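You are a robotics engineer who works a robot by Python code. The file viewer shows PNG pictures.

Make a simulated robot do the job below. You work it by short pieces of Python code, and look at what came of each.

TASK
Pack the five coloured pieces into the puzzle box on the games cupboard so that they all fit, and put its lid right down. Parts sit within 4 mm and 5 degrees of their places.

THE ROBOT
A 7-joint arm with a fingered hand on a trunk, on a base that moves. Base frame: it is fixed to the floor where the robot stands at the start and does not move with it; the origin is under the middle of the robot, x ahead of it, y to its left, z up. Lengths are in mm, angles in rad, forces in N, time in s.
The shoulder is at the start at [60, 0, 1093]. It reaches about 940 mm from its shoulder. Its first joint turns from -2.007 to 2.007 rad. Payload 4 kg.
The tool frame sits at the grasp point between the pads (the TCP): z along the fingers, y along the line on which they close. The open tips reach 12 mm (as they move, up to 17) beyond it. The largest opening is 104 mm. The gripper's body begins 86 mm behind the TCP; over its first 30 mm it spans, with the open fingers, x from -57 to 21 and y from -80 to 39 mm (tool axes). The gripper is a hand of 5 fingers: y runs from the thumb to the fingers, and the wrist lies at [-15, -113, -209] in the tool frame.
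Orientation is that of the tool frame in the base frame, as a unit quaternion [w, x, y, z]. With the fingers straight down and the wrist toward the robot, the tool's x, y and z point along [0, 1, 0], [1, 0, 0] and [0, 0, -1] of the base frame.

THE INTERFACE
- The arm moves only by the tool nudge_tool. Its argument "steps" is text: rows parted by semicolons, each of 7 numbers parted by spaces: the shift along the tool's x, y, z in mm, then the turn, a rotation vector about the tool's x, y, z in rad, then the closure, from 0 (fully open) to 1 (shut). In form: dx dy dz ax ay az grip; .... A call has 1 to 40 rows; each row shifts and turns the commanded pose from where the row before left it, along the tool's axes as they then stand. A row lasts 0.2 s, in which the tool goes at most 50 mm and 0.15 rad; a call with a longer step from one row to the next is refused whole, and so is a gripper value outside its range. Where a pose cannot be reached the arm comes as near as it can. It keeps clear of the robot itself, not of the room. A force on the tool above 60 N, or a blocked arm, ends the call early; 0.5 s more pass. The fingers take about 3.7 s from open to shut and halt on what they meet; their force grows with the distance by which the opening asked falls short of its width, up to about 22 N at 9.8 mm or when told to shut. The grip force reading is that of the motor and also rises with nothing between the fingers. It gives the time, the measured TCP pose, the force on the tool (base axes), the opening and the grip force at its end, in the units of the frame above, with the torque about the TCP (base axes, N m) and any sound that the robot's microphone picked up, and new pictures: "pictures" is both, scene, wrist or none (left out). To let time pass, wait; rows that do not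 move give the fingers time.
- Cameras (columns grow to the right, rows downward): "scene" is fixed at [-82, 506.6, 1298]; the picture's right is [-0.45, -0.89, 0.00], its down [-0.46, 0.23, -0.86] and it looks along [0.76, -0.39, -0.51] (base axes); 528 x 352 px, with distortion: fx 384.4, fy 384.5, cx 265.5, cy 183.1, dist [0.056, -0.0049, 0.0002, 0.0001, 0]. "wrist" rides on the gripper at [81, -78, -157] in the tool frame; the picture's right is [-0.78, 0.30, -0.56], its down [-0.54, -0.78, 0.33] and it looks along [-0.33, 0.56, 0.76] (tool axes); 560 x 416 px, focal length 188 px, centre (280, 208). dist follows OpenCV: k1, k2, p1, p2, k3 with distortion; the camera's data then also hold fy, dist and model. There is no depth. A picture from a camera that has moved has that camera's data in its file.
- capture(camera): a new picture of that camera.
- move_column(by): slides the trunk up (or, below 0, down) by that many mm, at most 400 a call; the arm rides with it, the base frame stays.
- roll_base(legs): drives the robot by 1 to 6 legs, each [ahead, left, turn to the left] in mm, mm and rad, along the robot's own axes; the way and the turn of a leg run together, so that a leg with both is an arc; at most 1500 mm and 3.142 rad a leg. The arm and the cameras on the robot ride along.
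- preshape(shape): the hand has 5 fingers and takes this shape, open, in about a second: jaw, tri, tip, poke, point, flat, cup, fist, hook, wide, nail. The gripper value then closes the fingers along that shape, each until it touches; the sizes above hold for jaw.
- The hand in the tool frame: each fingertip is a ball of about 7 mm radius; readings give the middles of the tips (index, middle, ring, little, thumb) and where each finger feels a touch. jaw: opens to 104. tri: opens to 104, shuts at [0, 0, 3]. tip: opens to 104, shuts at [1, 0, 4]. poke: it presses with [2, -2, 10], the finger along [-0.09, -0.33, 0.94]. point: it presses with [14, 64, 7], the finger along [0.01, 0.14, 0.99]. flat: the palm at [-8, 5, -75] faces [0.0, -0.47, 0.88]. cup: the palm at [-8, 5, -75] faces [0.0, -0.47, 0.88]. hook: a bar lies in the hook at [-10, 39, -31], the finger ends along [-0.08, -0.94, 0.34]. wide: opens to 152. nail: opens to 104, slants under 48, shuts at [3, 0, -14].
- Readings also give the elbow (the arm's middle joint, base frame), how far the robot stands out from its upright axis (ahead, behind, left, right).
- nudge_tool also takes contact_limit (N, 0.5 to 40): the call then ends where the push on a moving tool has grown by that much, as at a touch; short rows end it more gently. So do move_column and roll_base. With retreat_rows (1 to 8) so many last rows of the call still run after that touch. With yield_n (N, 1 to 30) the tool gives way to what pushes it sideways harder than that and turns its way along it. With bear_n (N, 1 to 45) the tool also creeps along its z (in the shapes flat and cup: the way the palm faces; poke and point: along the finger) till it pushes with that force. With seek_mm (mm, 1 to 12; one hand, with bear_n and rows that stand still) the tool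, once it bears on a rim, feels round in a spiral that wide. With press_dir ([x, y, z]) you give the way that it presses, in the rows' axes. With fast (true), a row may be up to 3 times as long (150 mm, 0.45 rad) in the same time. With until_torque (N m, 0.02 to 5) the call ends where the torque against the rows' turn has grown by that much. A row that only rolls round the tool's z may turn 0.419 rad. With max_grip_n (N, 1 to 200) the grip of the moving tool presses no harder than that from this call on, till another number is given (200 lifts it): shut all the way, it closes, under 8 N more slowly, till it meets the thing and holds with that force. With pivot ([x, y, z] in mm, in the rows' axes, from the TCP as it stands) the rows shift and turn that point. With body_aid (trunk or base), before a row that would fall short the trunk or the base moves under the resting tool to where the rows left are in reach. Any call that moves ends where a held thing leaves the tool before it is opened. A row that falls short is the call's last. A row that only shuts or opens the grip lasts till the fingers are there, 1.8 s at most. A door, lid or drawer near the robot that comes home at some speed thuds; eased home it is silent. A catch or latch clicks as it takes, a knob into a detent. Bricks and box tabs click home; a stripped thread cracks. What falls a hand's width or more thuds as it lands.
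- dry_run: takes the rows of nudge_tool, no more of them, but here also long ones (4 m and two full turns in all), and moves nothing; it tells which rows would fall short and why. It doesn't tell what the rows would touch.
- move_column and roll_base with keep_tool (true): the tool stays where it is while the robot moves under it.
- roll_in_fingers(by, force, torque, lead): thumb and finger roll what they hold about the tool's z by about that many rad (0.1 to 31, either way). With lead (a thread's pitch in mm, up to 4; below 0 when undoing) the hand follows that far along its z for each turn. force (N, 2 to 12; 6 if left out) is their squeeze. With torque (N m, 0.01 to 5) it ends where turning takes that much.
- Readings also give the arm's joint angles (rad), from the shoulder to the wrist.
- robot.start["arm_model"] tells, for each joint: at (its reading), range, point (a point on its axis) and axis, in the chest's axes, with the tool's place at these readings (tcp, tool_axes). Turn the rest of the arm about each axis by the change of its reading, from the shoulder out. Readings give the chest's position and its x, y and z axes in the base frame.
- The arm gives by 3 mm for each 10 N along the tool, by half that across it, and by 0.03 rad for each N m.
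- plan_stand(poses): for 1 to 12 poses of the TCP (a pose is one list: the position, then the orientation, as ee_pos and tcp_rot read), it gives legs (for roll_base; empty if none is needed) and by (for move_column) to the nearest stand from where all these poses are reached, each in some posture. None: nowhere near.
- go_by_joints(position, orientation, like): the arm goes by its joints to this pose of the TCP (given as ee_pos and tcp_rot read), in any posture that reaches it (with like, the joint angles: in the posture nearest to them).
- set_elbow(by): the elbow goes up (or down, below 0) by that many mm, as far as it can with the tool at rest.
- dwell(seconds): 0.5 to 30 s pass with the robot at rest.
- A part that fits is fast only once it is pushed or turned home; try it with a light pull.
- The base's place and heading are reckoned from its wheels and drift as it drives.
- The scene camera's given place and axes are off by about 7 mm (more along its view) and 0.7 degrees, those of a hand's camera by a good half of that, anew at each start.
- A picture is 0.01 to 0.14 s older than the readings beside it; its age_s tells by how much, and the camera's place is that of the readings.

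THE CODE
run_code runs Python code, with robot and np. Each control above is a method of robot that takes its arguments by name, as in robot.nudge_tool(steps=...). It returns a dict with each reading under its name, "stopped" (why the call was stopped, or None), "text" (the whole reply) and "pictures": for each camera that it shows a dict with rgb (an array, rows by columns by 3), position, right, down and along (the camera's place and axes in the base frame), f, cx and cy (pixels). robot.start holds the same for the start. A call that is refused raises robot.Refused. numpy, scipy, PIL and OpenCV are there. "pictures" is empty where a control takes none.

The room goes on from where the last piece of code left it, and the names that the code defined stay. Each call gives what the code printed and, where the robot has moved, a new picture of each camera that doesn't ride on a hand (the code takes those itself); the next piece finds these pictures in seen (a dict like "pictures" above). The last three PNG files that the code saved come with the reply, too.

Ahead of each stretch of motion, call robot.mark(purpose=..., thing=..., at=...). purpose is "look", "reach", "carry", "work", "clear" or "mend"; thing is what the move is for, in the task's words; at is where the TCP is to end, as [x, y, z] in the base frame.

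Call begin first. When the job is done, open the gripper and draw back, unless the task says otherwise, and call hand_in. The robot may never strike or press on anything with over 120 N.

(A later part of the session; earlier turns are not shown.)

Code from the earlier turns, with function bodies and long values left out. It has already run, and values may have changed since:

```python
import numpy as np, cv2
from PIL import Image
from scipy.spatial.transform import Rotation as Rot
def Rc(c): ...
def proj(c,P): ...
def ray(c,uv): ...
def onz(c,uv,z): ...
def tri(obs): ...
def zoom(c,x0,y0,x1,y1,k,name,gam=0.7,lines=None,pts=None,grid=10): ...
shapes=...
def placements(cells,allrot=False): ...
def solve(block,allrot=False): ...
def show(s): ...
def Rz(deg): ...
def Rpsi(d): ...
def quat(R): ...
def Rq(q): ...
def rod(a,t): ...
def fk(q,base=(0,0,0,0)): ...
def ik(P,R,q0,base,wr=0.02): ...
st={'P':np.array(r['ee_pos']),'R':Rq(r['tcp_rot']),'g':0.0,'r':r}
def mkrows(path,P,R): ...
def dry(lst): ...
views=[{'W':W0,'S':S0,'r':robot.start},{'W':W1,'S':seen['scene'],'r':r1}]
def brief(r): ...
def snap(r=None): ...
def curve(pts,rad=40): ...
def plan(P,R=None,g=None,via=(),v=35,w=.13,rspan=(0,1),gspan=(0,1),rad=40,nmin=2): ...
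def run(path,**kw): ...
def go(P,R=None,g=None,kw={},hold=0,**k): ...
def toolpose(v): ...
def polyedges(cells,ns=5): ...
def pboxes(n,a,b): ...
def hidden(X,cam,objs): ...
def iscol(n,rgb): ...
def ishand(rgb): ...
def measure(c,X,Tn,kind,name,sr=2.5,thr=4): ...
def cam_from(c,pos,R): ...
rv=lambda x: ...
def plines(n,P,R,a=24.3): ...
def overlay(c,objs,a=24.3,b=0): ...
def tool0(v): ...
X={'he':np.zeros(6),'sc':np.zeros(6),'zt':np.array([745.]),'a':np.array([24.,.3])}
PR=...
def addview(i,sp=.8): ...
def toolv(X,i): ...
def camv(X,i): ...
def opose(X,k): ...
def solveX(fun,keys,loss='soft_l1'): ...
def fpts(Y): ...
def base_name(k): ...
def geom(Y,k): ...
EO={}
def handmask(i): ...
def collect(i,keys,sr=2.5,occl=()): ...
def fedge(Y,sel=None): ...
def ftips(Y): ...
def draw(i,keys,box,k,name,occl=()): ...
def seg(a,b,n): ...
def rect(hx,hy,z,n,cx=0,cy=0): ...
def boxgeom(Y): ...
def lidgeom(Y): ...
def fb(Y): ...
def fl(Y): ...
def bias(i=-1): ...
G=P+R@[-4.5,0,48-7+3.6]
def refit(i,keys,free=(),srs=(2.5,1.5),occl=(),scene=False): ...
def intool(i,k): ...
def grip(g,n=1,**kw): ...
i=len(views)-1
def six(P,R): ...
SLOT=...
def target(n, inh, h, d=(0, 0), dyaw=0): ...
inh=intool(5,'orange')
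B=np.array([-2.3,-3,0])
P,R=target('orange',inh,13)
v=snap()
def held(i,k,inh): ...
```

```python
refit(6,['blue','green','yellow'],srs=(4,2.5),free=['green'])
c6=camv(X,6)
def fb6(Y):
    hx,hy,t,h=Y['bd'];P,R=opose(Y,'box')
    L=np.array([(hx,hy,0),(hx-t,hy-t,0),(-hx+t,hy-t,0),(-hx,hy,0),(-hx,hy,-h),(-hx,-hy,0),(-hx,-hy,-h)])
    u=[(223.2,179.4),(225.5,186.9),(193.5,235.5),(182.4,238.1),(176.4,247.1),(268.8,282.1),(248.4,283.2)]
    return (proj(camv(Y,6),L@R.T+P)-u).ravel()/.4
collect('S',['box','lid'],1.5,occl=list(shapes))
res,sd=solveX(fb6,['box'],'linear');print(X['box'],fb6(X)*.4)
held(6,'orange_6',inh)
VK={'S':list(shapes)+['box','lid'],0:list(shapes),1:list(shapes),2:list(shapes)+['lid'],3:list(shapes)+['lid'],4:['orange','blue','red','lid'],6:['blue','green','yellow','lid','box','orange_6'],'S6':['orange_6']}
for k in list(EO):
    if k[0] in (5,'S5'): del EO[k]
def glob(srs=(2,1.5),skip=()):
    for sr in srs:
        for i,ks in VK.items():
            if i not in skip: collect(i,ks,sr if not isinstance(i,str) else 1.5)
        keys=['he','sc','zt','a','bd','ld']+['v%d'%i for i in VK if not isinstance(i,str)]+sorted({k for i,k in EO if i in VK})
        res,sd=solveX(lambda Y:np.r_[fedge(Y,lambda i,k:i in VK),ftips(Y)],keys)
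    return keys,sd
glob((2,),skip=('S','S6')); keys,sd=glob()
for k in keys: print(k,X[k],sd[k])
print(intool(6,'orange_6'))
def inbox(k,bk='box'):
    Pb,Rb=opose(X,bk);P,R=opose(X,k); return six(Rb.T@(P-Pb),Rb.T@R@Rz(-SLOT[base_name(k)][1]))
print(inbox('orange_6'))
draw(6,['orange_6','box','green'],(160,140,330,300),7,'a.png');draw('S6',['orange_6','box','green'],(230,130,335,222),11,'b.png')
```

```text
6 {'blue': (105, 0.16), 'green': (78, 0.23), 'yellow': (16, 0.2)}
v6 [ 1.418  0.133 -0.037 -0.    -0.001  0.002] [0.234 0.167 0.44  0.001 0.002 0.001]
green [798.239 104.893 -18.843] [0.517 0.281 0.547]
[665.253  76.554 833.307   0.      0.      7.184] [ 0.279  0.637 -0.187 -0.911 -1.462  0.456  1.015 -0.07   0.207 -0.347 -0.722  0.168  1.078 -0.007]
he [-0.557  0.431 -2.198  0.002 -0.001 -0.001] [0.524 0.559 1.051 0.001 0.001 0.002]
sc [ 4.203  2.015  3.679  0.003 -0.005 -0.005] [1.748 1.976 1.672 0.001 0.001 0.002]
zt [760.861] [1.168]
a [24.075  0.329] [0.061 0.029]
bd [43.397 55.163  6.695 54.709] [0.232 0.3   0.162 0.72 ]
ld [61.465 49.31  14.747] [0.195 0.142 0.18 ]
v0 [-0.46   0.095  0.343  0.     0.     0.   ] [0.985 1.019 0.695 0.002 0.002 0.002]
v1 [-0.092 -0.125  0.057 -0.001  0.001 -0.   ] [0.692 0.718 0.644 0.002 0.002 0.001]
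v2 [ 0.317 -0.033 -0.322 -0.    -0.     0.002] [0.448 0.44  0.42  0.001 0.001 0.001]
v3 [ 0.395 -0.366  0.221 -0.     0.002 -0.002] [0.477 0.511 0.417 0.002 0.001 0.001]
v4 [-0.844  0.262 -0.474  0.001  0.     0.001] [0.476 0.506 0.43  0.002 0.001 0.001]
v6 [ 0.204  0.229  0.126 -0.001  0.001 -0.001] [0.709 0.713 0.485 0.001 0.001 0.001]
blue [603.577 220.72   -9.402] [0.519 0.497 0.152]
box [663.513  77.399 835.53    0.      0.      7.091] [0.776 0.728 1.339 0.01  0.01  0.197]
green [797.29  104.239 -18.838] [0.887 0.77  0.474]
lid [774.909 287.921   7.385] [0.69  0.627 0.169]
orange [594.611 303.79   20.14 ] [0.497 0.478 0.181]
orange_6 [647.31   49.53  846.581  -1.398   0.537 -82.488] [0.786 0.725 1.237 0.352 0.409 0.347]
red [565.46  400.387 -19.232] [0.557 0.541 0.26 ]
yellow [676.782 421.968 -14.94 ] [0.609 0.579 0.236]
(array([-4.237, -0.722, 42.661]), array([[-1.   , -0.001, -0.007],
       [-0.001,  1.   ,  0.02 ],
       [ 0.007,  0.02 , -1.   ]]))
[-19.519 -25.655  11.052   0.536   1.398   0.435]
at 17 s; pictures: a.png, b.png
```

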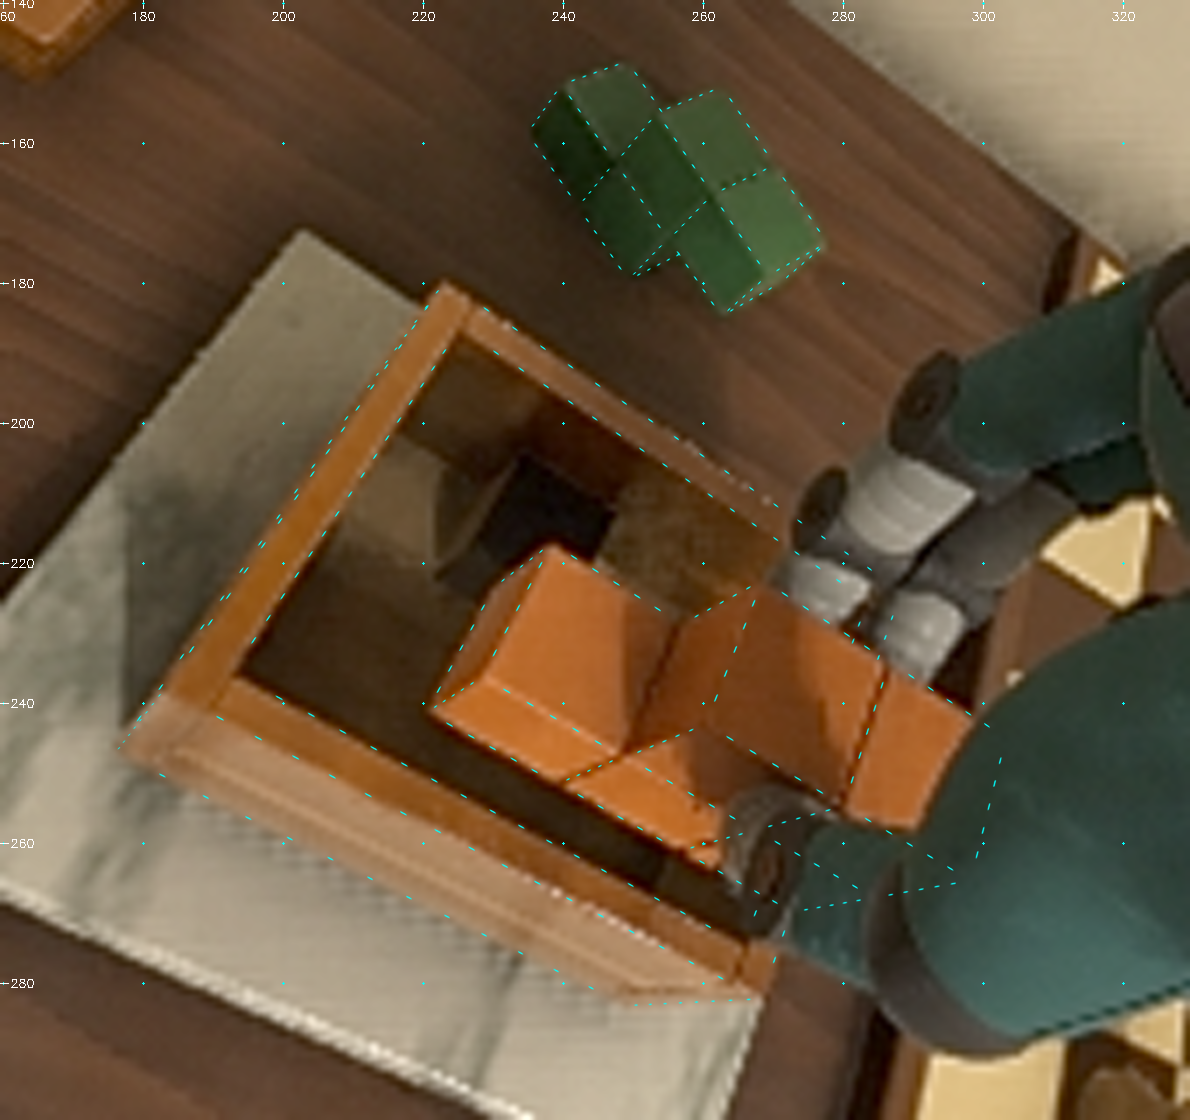

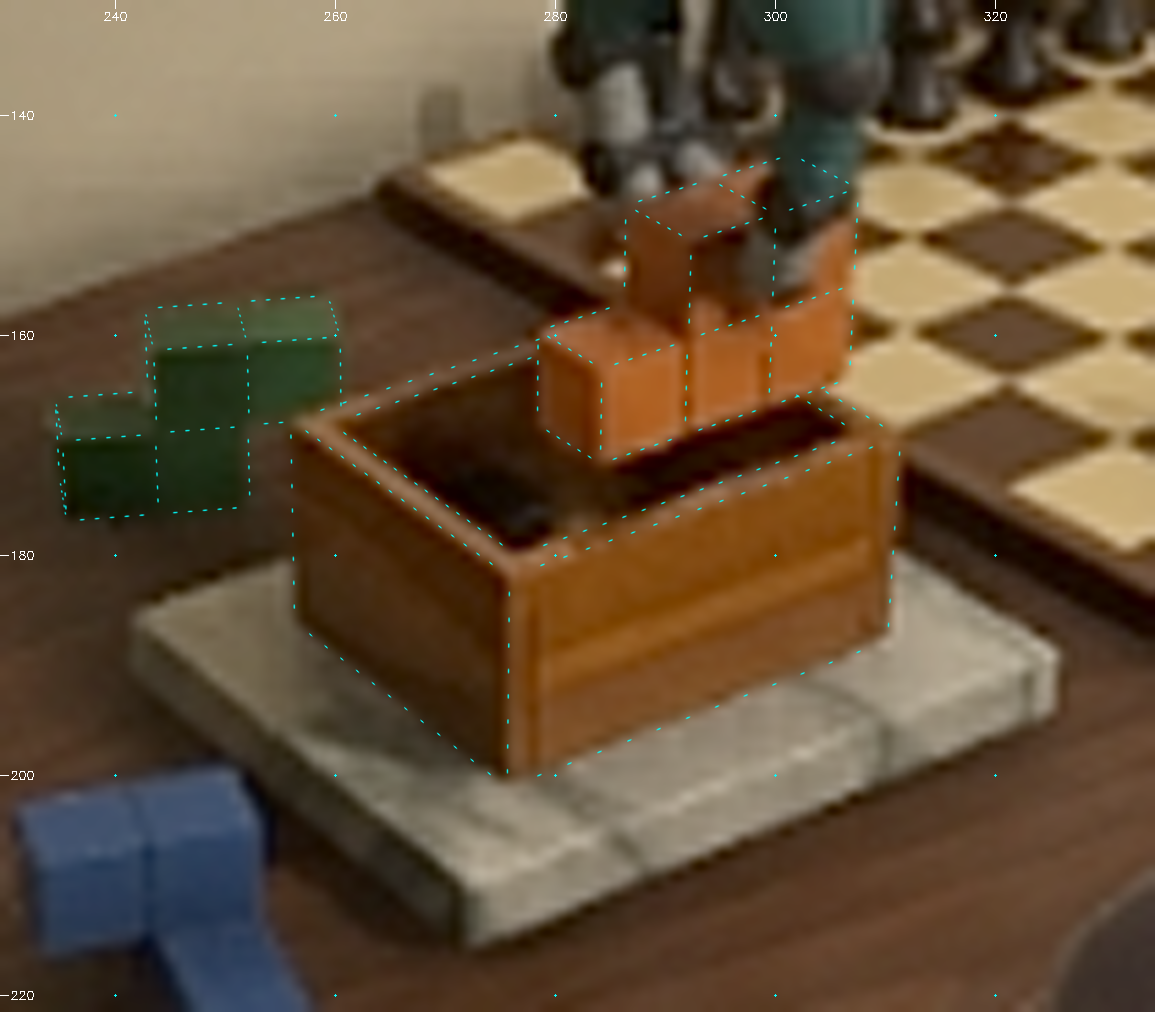

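```python
Pb,Rb=opose(X,'box')
c6=camv(X,6);cS=camv(X,'S')
t_=tri([(c6,(247.3,212.5)),(cS,(275.5,171.3))]);print('block corner',Rb.T@(t_[0]-Pb),t_[1])
for z in (-48,-51,-54): print(z,Rb.T@(onz(c6,(221.3,222),Pb[2]+z)-Pb),Rb.T@(onz(c6,(234.3,204.7),Pb[2]+z+24)-Pb),Rb.T@(onz(c6,(247.3,212.5),Pb[2]+z+24)-Pb))
print([bias(i) for i in (2,3,4,6)])
inh=(np.array([-4.2,-.45,43.0]),intool(4,'orange')[1])
B=bias(6)[0]
P1,R=target('orange',inh,6,(1.5,1.5)); P2,R=target('orange',inh,-28,(1.2,1.2))
go(P2-B,R,via=[P1-B],v=5,rad=3,rspan=(0,.2),kw=dict(contact_limit=4))
v=snap(); addview(7); held(7,'orange_7',inh)
refit(7,['blue','green','lid','box','orange_7'],free=['orange_7'],scene=True)
print(inbox('orange_7'),intool(7,'orange_7'),bias(7))
draw(7,['orange_7','box'],(180,165,330,310),8,'a.png');draw('S7',['orange_7','box','green'],(230,130,335,222),11,'b.png')
```

```text
block corner [ 34.343   1.27  -23.181] [array([0.2, 0.7]), array([-0.4, -0.1])]
-48 [ 12.678  23.678 -48.   ] [ 34.799  23.469 -24.   ] [ 35.542   1.739 -24.   ]
-51 [ 13.925  23.283 -51.   ] [ 36.453  23.033 -27.   ] [ 37.205   1.026 -27.   ]
-54 [ 15.173  22.889 -54.   ] [ 38.107  22.596 -30.   ] [ 38.869   0.314 -30.   ]
[(array([-2.127, -3.197,  0.809]), array([-0.098, -0.112, -0.109])), (array([-2.137, -3.379,  0.477]), array([ 0.087, -0.009, -0.144])), (array([-1.5  , -2.642, -0.589]), array([-0.066,  0.132,  0.121])), (array([-2.58 , -0.572,  1.206]), array([-0.004,  0.278, -0.106]))]
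t 19.4 stop None pos [642.4, 54.2, 848.8] err [-3.816 -2.446 -0.534] roterr [-0.154  0.127 -0.148] F [-0.4, -0.2, -0.7] T [-0.01, -0.01, -0.01] w 19.8 gf 6.3
   tips [[8.4, 17.2, 4.4], [-9.0, 15.7, 4.3], [0.5, -19.2, 2.8]] q [0.494, 0.625, 0.433, 2.175, 0.175, -0.248, -0.524]
    touch : [[9.2, 10.9, 4.0], [-9.0, 11.5, 3.7], None, None, [-0.1, -12.0, 2.7]]
    joints allow a turn about the tool's z of : [6.109, -3.665]
view 7
7 {'blue': (106, 0.14), 'green': (67, 0.16), 'lid': (88, 0.11), 'box': (78, 0.12), 'orange_7': (50, 0.15)}
S7 {'blue': (118, 0.14), 'green': (35, 0.21), 'lid': (78, 0.15), 'box': (53, 0.16), 'orange_7': (46, 0.18)}
v7 [ 0.418 -0.148  0.618 -0.     0.002 -0.001] [0.095 0.084 0.163 0.001 0.001 0.   ]
orange_7 [643.399  50.037 807.76   -1.048   0.014 -83.306] [0.615 0.257 0.547 0.626 0.516 0.561]
[-23.338 -24.67  -27.77    0.014   1.048  -0.396] (array([-4.342, -0.731, 42.422]), array([[-1.   , -0.009, -0.   ],
       [-0.009,  1.   ,  0.013],
       [-0.   ,  0.013, -1.   ]])) (array([-2.412, -2.196,  0.845]), array([-0.162,  0.267, -0.174]))
at 19 s; pictures: scene, a.png, b.png
```

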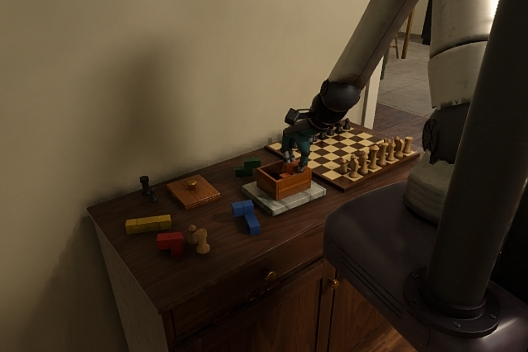

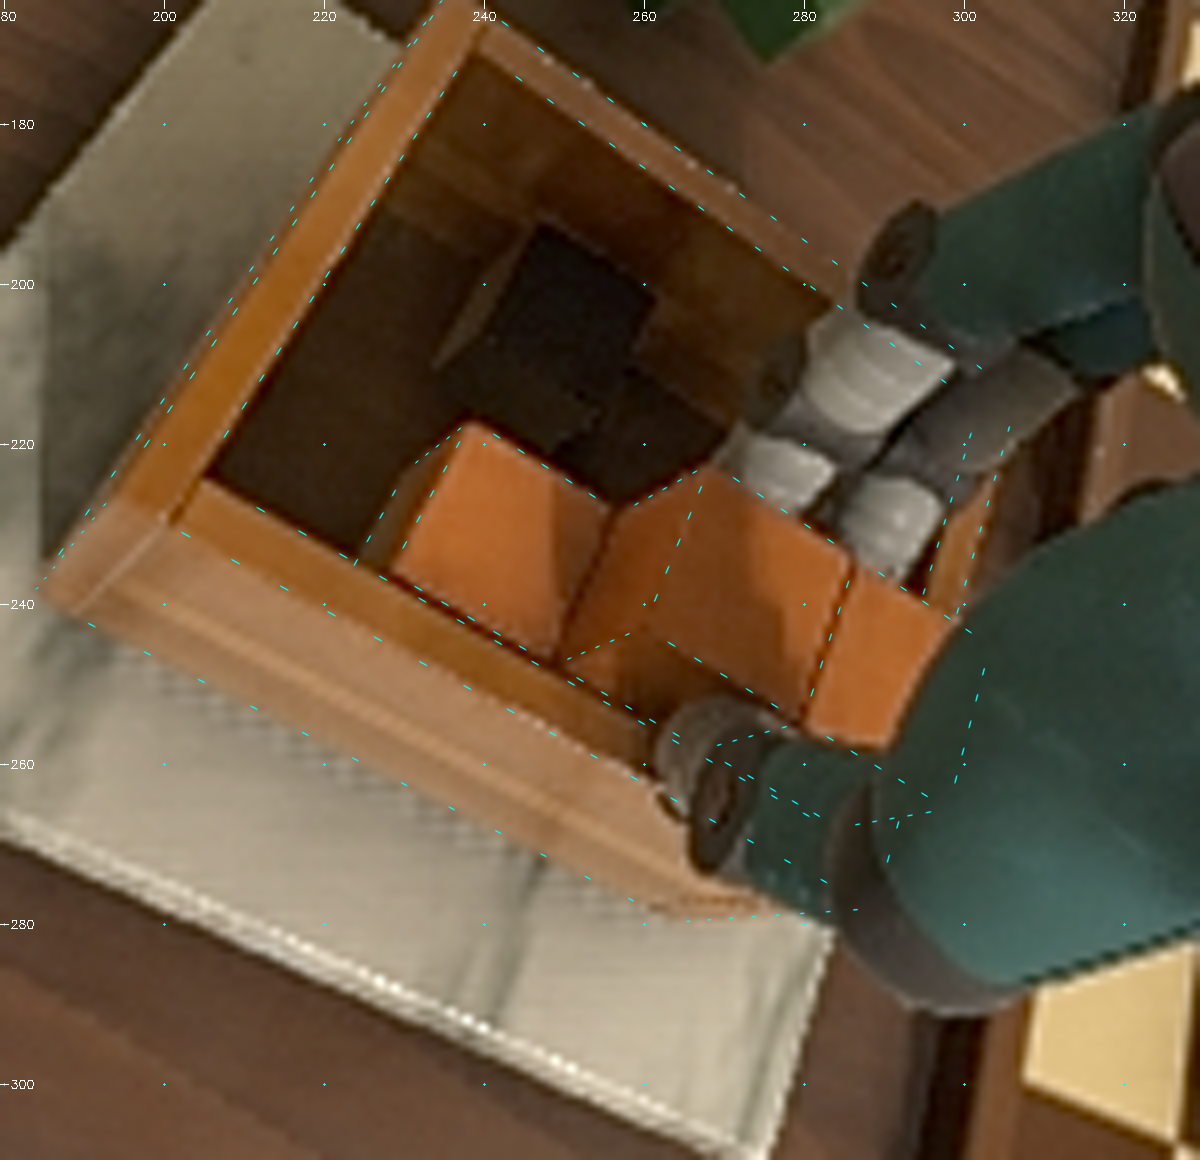

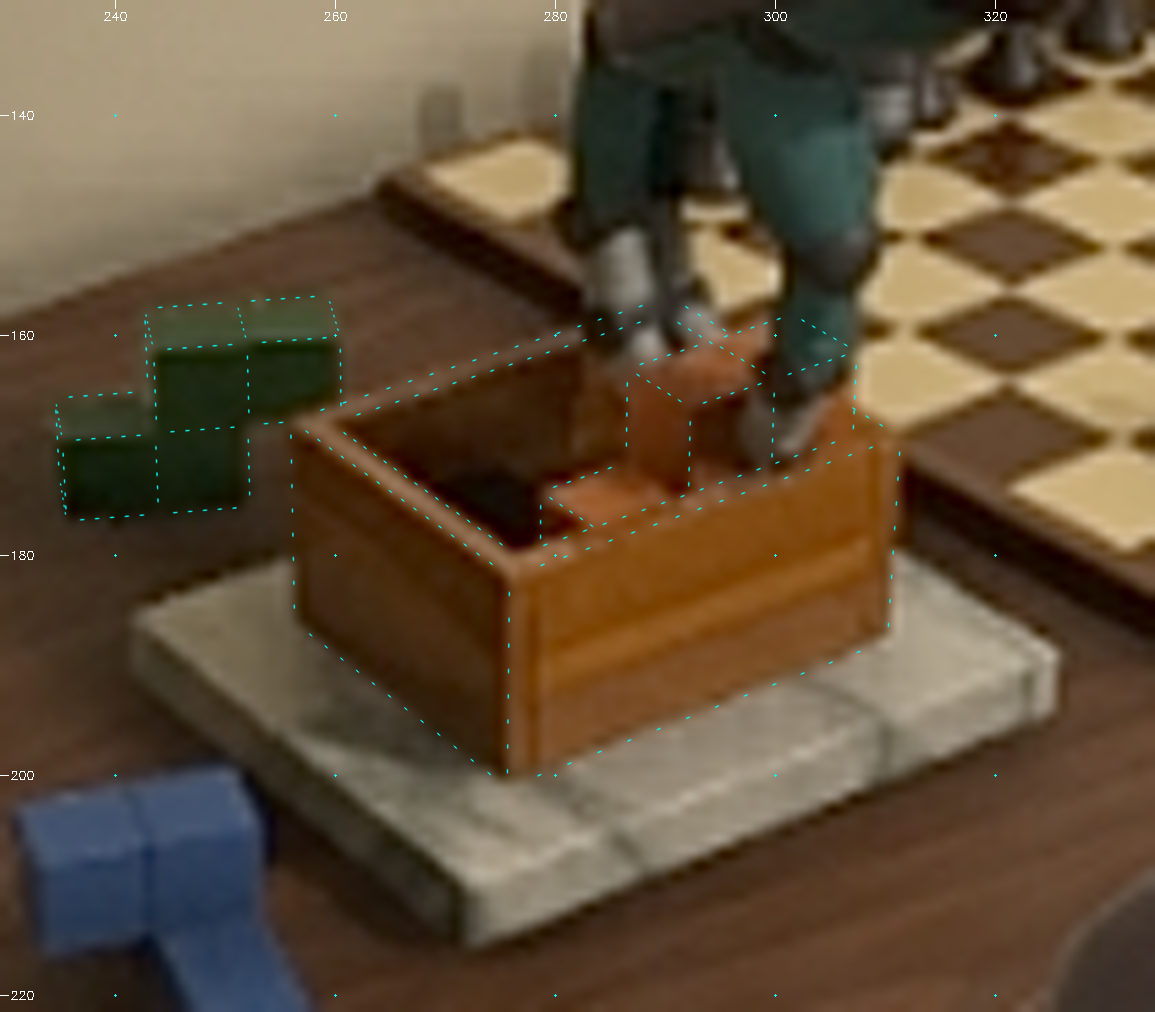

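```python
go(st['P']+Rb@[-1.4,0.1,-4.3],v=2,kw=dict(contact_limit=3))
robot.mark(purpose='clear',thing='orange piece',at=(st['P']+[0,0,20]).round(1).tolist())
run([(st['P'],st['R'],g) for g in (.8,.76,.72)])
v=snap(); addview(8); X['orange_in']=six(Pb+Rb@[-24,-24.5,-49],Rb@Rz(-90))
refit(8,['blue','green','lid','box','orange_in'],free=['orange_in'],srs=(3,2,1.5))
print(inbox('orange_in'),bias(8))
draw(8,['orange_in','box'],(180,165,330,310),8,'a.png');draw('S8',['orange_in','box','green'],(230,130,335,222),11,'b.png')
```

```text
t 20.6 stop stopped in row 4: the force on the tool changed by as much as was asked; the commanded pose now lies on the row's line, as far along as the tool got pos [643.6, 54.7, 849.1] err [-1.214 -1.872  4.066] roterr [-0.165  0.289 -0.147] F [-0.2, 1.0, -1.3] T [0.02, 0.01, 0.02] w 19.9 gf 7.3
   tips [[9.1, 15.4, 3.6], [-9.0, 15.7, 4.3], [0.5, -19.2, 2.8]] q [0.492, 0.627, 0.431, 2.175, 0.173, -0.25, -0.524]
    touch : [[8.8, 10.9, 3.3], [-9.3, 11.2, 3.0], None, None, [-0.2, -13.1, 3.5]]
    joints allow a turn about the tool's z of : [6.109, -3.665]
    stopped in row 4 : the force on the tool changed by as much as was asked; the commanded pose now lies on the row's line, as far along as the tool got
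t 22.2 stop None pos [643.4, 54.1, 848.2] err [-0.2 -0.6 -0.9] roterr [ 0.01  -0.162 -0.   ] F [0.1, 0.0, -0.2] T [0.0, 0.0, -0.02] w 28.9 gf 0.1
   tips [[8.2, 21.1, 3.3], [-8.6, 21.7, 3.3], [-0.1, -21.9, 2.8]] q [0.496, 0.63, 0.433, 2.175, 0.169, -0.253, -0.524]
    mean force : [0.0, 0.04, -0.03]
    joints allow a turn about the tool's z of : [6.109, -3.665]
view 8
8 {'blue': (105, 0.11), 'green': (72, 0.2), 'lid': (88, 0.12), 'box': (84, 0.18), 'orange_in': (50, 0.08)}
v8 [-0.107 -0.272  0.068 -0.001  0.002  0.   ] [0.093 0.083 0.158 0.001 0.001 0.   ]
orange_in [642.089  52.343 788.247  -0.335  -0.039 -83.135] [0.873 0.337 0.886 0.784 0.481 0.543]
[-24.353 -22.22  -47.283  -0.039   0.334  -0.226] (array([-0.309, -0.899, -1.003]), array([-0.007, -0.066, -0.034]))
at 22 s; pictures: scene, a.png, b.png
```

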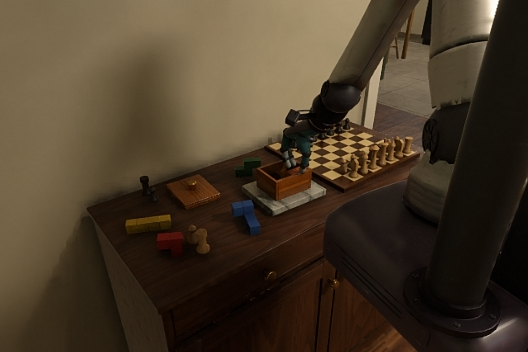

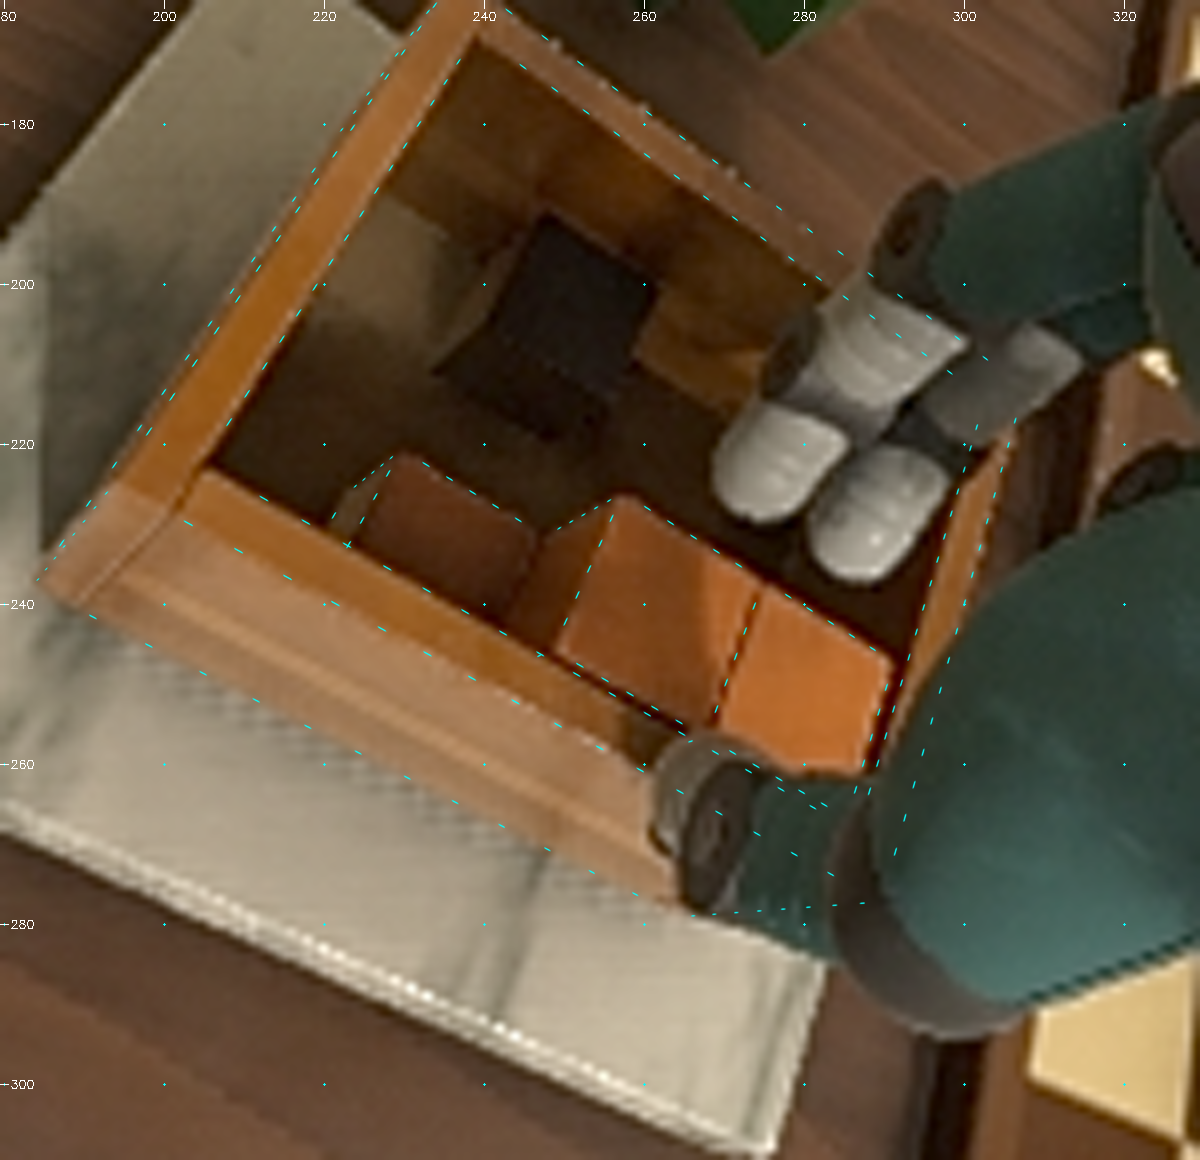

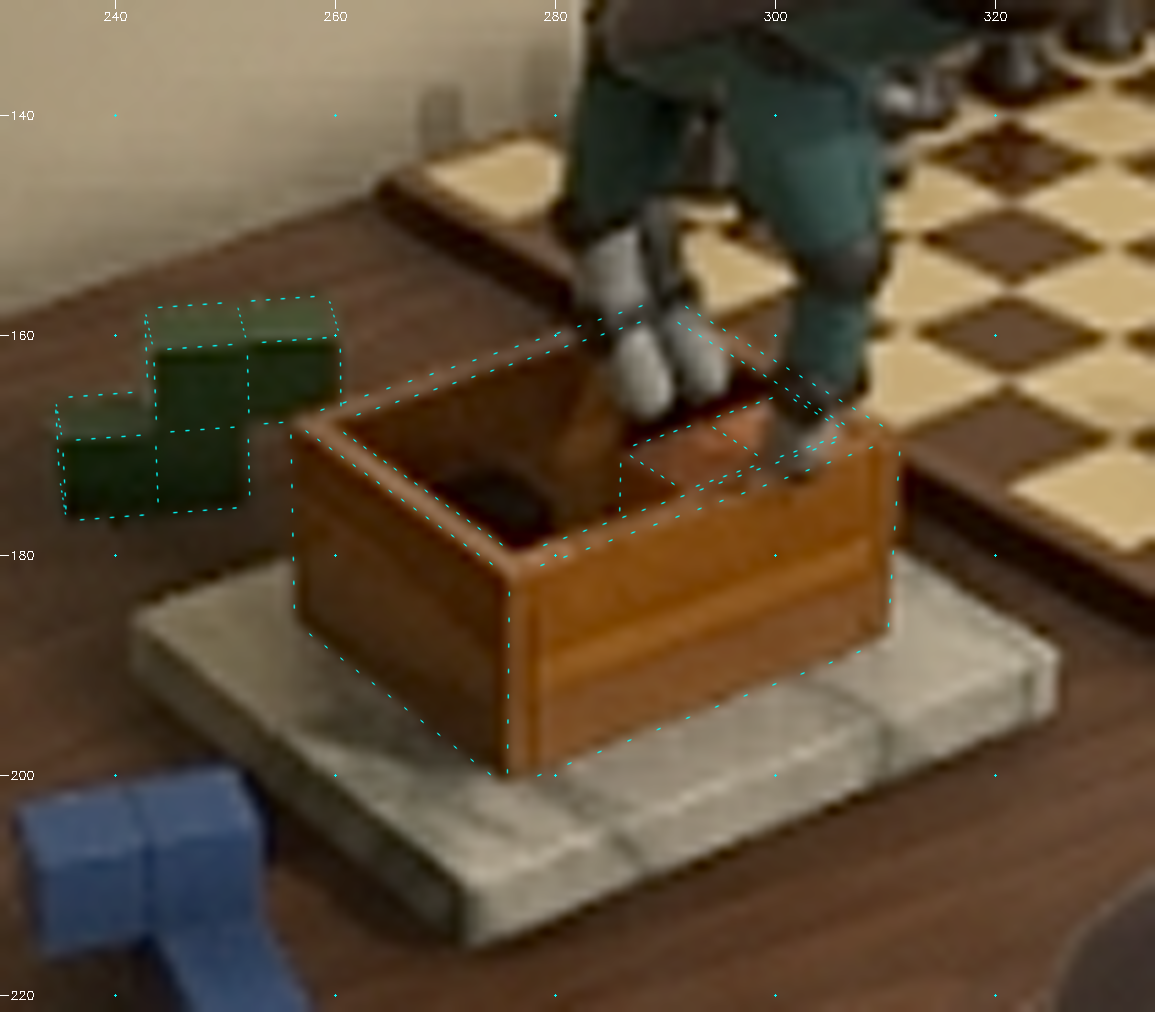

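```python
X['orange_in']=six(opose(X,'orange_in')[0],Rz(X['orange_in'][5])); PR['orange_in']=(X['orange_in'].copy(),np.array([50,50,50,.02,.02,50]))
VK[7]=['blue','green','lid','box','orange_7'];VK[8]=['blue','green','lid','box','orange_in'];VK['S7']=['orange_7']
keys,sd=glob((1.5,),skip=('S7',))
for k in ['he','zt','a','bd','box','orange_in','blue','green']: print(k,X[k],sd[k])
print(inbox('orange_in'))
Pb,Rb=opose(X,'box')
def ortho(i,z,name=None,k=8,half=(52,64),gam=.6,bk='box'):
    Pb,Rb=opose(X,bk); c=camv(X,i); xs=np.arange(half[0],-half[0],-1/k); ys=np.arange(half[1],-half[1],-1/k)
    G=np.stack([*np.meshgrid(xs,ys,indexing='ij'),np.full((len(xs),len(ys)),z)],-1); u=proj(c,G.reshape(-1,3)@Rb.T+Pb).reshape(len(xs),len(ys),2).astype(np.float32)
    im=cv2.remap(c['rgb'],u[...,0],u[...,1],cv2.INTER_CUBIC); im=(255*(im/255.)**gam).astype(np.uint8)
    for x in (-36,-12,12,36):
        for y in (-48,-24,0,24,48): cv2.drawMarker(im,(int((half[1]-y)*k),int((half[0]-x)*k)),(0,255,255),cv2.MARKER_CROSS,2*2*k,1)
    if name: Image.fromarray(im).save(name)
    return im
ortho(8,0,'a.png',10);ortho(8,-24,'b.png',10,gam=.45)
```

```text
he [-0.5    0.636 -2.174  0.003 -0.001 -0.001] [0.426 0.456 0.988 0.001 0.001 0.002]
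zt [760.74] [1.139]
a [24.062  0.331] [0.052 0.024]
bd [43.31  55.318  6.619 54.841] [0.152 0.186 0.094 0.406]
box [663.466  77.283 835.51    0.001   0.      7.103] [0.591 0.53  1.155 0.01  0.01  0.143]
orange_in [642.389  52.478 788.156  -0.     -0.    -82.946] [0.713 0.585 1.368 0.02  0.02  0.451]
blue [603.542 220.808  -9.366] [0.436 0.407 0.122]
green [797.265 104.392 -19.092] [0.727 0.624 0.313]
[-23.982 -22.009 -47.354  -0.001   0.     -0.049]
at 22 s; pictures: a.png, b.png
```

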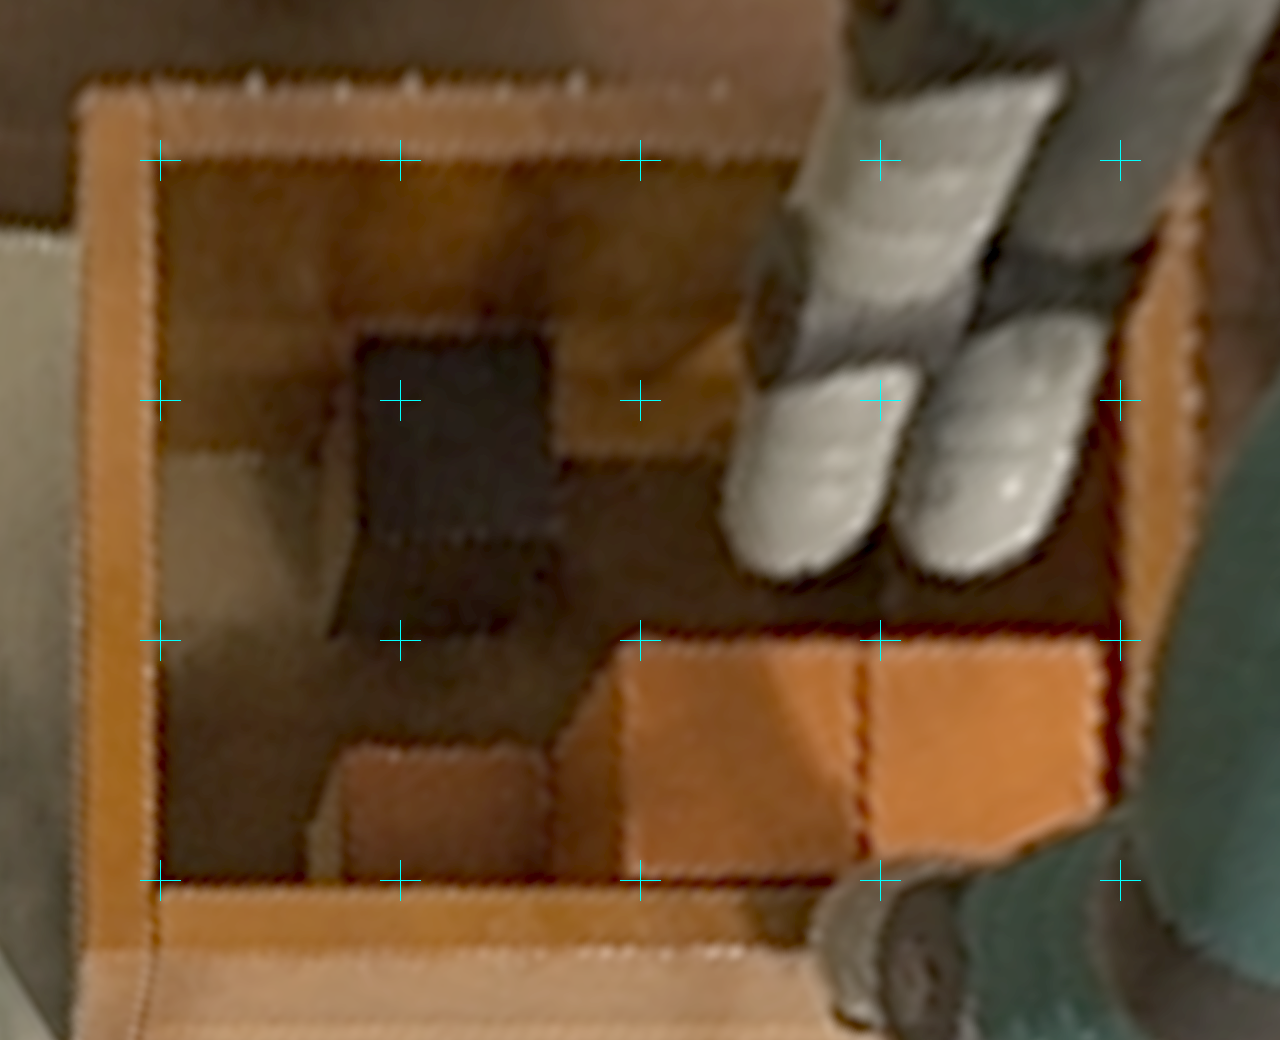

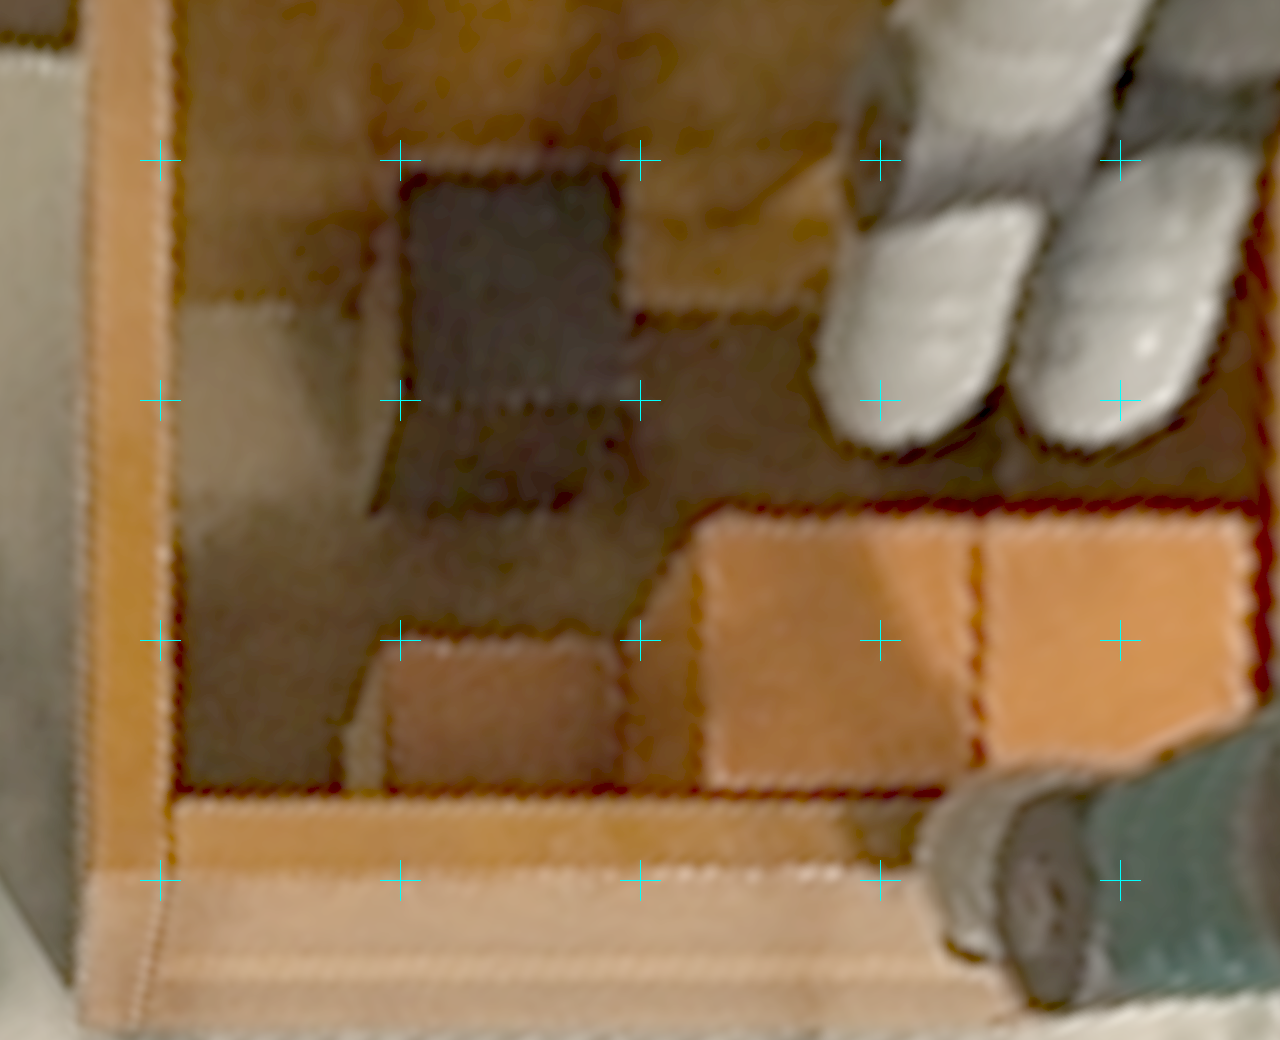

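```python
B=bias(8)[0]
bx=lambda x,y,z: Pb+Rb@np.array([x,y,z],float)
robot.mark(purpose='work',thing='orange piece',at=bx(-45.5,13,-5).round(1).tolist())
go(bx(-45.5,21,-5)-B,via=[st['P']+[0,0,8],bx(-45.5,21,21)-B],v=14,rad=8)
go(bx(-45.5,13,-5)-B,v=1.5,kw=dict(contact_limit=3))
v=snap(); addview(9); X['orange_in2']=X['orange_in']+np.r_[Rb@[0,-2.5,0],0,0,0]; PR['orange_in2']=(X['orange_in2'].copy(),np.array([50,50,.1,.02,.02,50]))
refit(9,['blue','green','lid','box','orange_in2'],free=['orange_in2'],srs=(3,2,1.5))
print(inbox('orange_in2'),bias(9))
draw(9,['orange_in2','box'],(200,150,350,310),7,'a.png');ortho(9,0,'b.png')
```

```text
t 24.2 stop None pos [615.3, 94.0, 831.9] err [-0.817  0.707  0.402] roterr [ 0.01  -0.162 -0.   ] F [-0.4, 0.2, 0.2] T [0.0, 0.05, 0.0] w 28.9 gf 0.0
   tips [[8.2, 21.1, 3.3], [-8.6, 21.7, 3.3], [-0.1, -21.9, 2.8]] q [0.353, 0.646, 0.393, 2.26, 0.243, -0.389, -0.49]
    joints allow a turn about the tool's z of : [6.109, -3.84]
t 26.3 stop None pos [617.1, 86.1, 830.4] err [-0.006  0.746 -1.098] roterr [ 0.172 -0.152 -0.   ] F [0.2, 1.6, 0.6] T [-0.01, 0.01, 0.01] w 28.9 gf 0.0
   tips [[8.2, 21.1, 3.3], [-8.2, 21.5, 4.0], [-0.1, -21.9, 2.8]] q [0.384, 0.653, 0.401, 2.258, 0.213, -0.384, -0.489]
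    touch : [None, [-14.6, 22.4, 2.9], None, None, None]
    joints allow a turn about the tool's z of : [6.109, -3.84]
view 9
9 {'blue': (116, 0.16), 'green': (76, 0.22), 'lid': (84, 0.12), 'box': (93, 0.16), 'orange_in2': (9, 0.09)}
v9 [-0.385  0.018 -0.12  -0.001 -0.    -0.   ] [0.094 0.064 0.175 0.001 0.001 0.   ]
orange_in2 [641.055  49.471 788.155  -0.     -0.    -88.117] [0.956 0.631 0.1   0.02  0.02  3.355]
[-25.678 -24.827 -47.355  -0.001   0.     -5.22 ] (array([-1.068,  0.396, -0.88 ]), array([ 0.04 , -0.075,  0.032]))
at 26 s; pictures: scene, a.png, b.png
```

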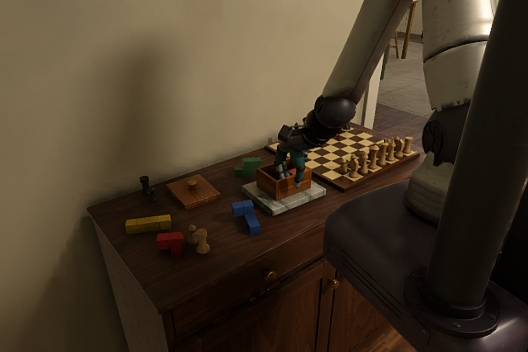

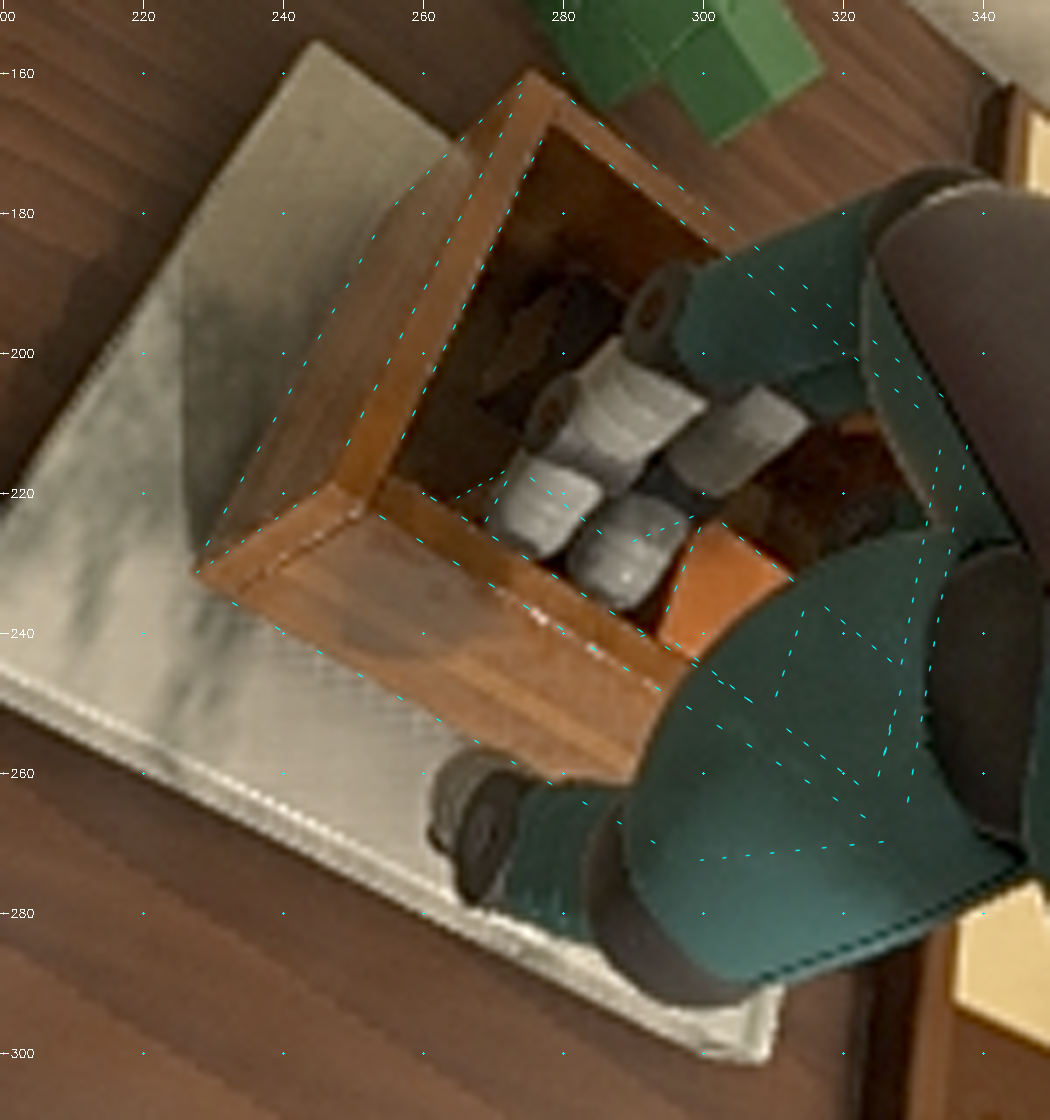

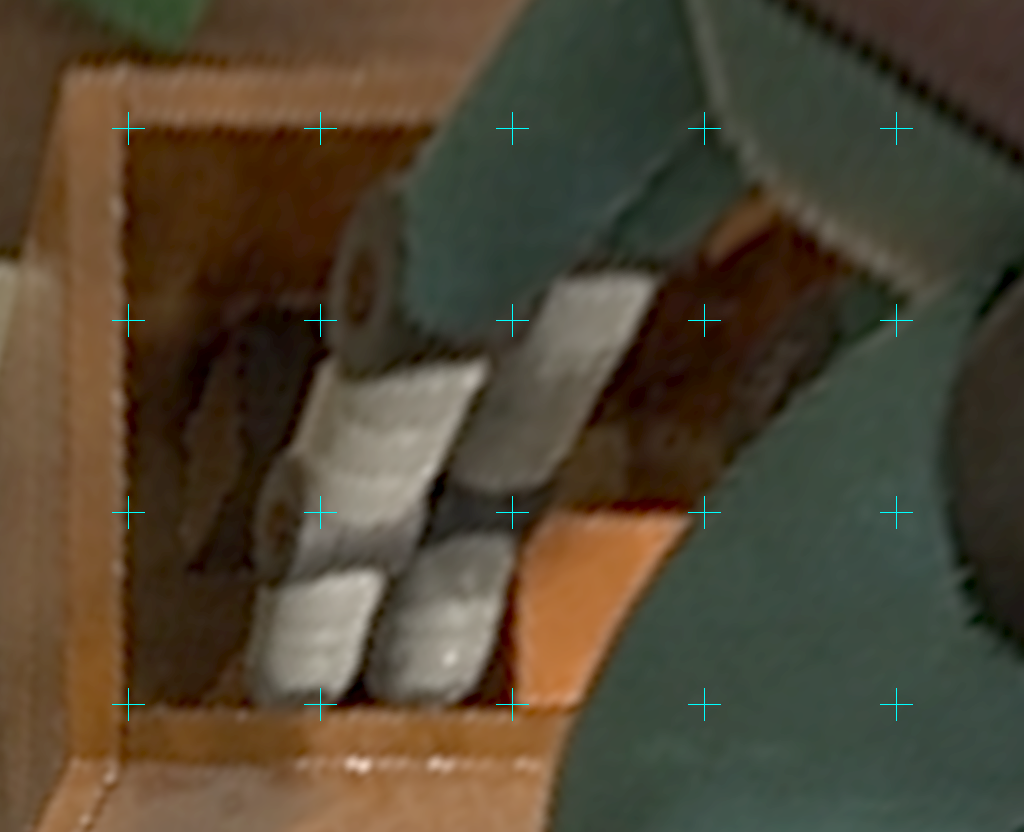

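```python
X['orange_in']=six(bx(-24.2,-24.7,-47.4),Rb@Rz(-90)); PR['orange_in']=(X['orange_in'].copy(),np.array([1,1,.5,.02,.02,1])); VK[8].remove('orange_in'); EO.pop((8,'orange_in'),None); EO.pop((9,'orange_in2'),None); VK[9]=['blue','green','lid','box']
B=np.array([-.7,-.3,-.9])
P,R=opose(X,'blue'); G=P+R@[0,-4.5,48-6+3.6]; psi=X['blue'][2]+180
print(dry([(st['P']+[0,0,30],st['R']),([610,150,865],90),(G+[0,0,25],psi),(G,psi),(G+[0,0,85],psi),([620,150,890],90),(bx(-24,28,55),7)]))
path=plan(G-B+[0,0,24],psi,.62,via=[st['P']+[0,2.5,36],G-B+[0,0,60]],v=20,w=.14,rspan=(.1,.95),gspan=(.2,1),rad=25)
print(len(path)); print(robot.dry_run(steps=mkrows(path,st['P'],st['R']))['text'])
```

```text
every row is in reach
fingertips at the last pose, as now bent (base frame): [[656.0, 113.0, 886.0], [658.0, 97.0, 886.0], [632.0, 76.0, 945.0], [631.0, 65.0, 952.0], [614.0, 99.0, 887.0]]
27
every row is in reach
fingertips at the last pose, as now bent (base frame): [[582.0, 212.0, 827.0], [584.0, 228.0, 827.0], [614.0, 240.0, 886.0], [618.0, 251.0, 893.0], [625.0, 213.0, 828.0]]
at 26 s; pictures: scene
```

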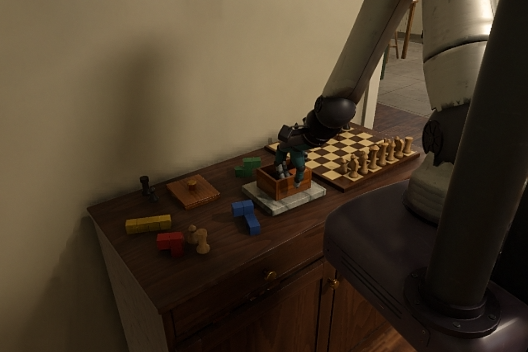

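```python
robot.mark(purpose='reach',thing='blue piece',at=G.round(1).tolist())
go(G-B+[0,0,24],psi,.62,via=[st['P']+[0,3,42],G-B+[0,0,62]],v=20,w=.145,rspan=(.13,.97),gspan=(.2,1),rad=22)
v=snap(); refit(10,['blue','red','yellow','box'],srs=(4,2.5,1.5)); print(bias(10),intool(10,'blue'))
draw(10,['blue','red','yellow','box','orange_in'],(60,100,400,416),4,'a.png')
```

```text
t 31.9 stop None pos [603.4, 217.8, 829.6] err [-0.11   1.132 -1.64 ] roterr [0.498 0.122 0.034] F [-0.5, 0.0, 0.4] T [0.0, 0.03, 0.01] w 38.4 gf 0.0
   tips [[9.7, 26.8, 4.4], [-8.1, 26.7, 3.7], [-0.1, -27.4, 3.3]] q [0.358, 1.346, 1.159, 1.422, -0.702, 1.515, -2.138]
    joints allow a turn about the tool's z of : [6.283, -1.222]
view 10
10 {'blue': (97, 0.16), 'yellow': (62, 0.18), 'box': (77, 0.22)}
v10 [-0.    -1.06   0.695  0.     0.001  0.001] [0.062 0.06  0.134 0.001 0.001 0.   ]
(array([ 0.793, -0.285, -0.458]), array([ 0.421,  0.029, -0.042])) (array([-3.74 ,  1.355, 70.073]), array([[-0.001, -1.   , -0.007],
       [-1.   ,  0.001,  0.002],
       [-0.002,  0.007, -1.   ]]))
at 32 s; pictures: scene, a.png
```

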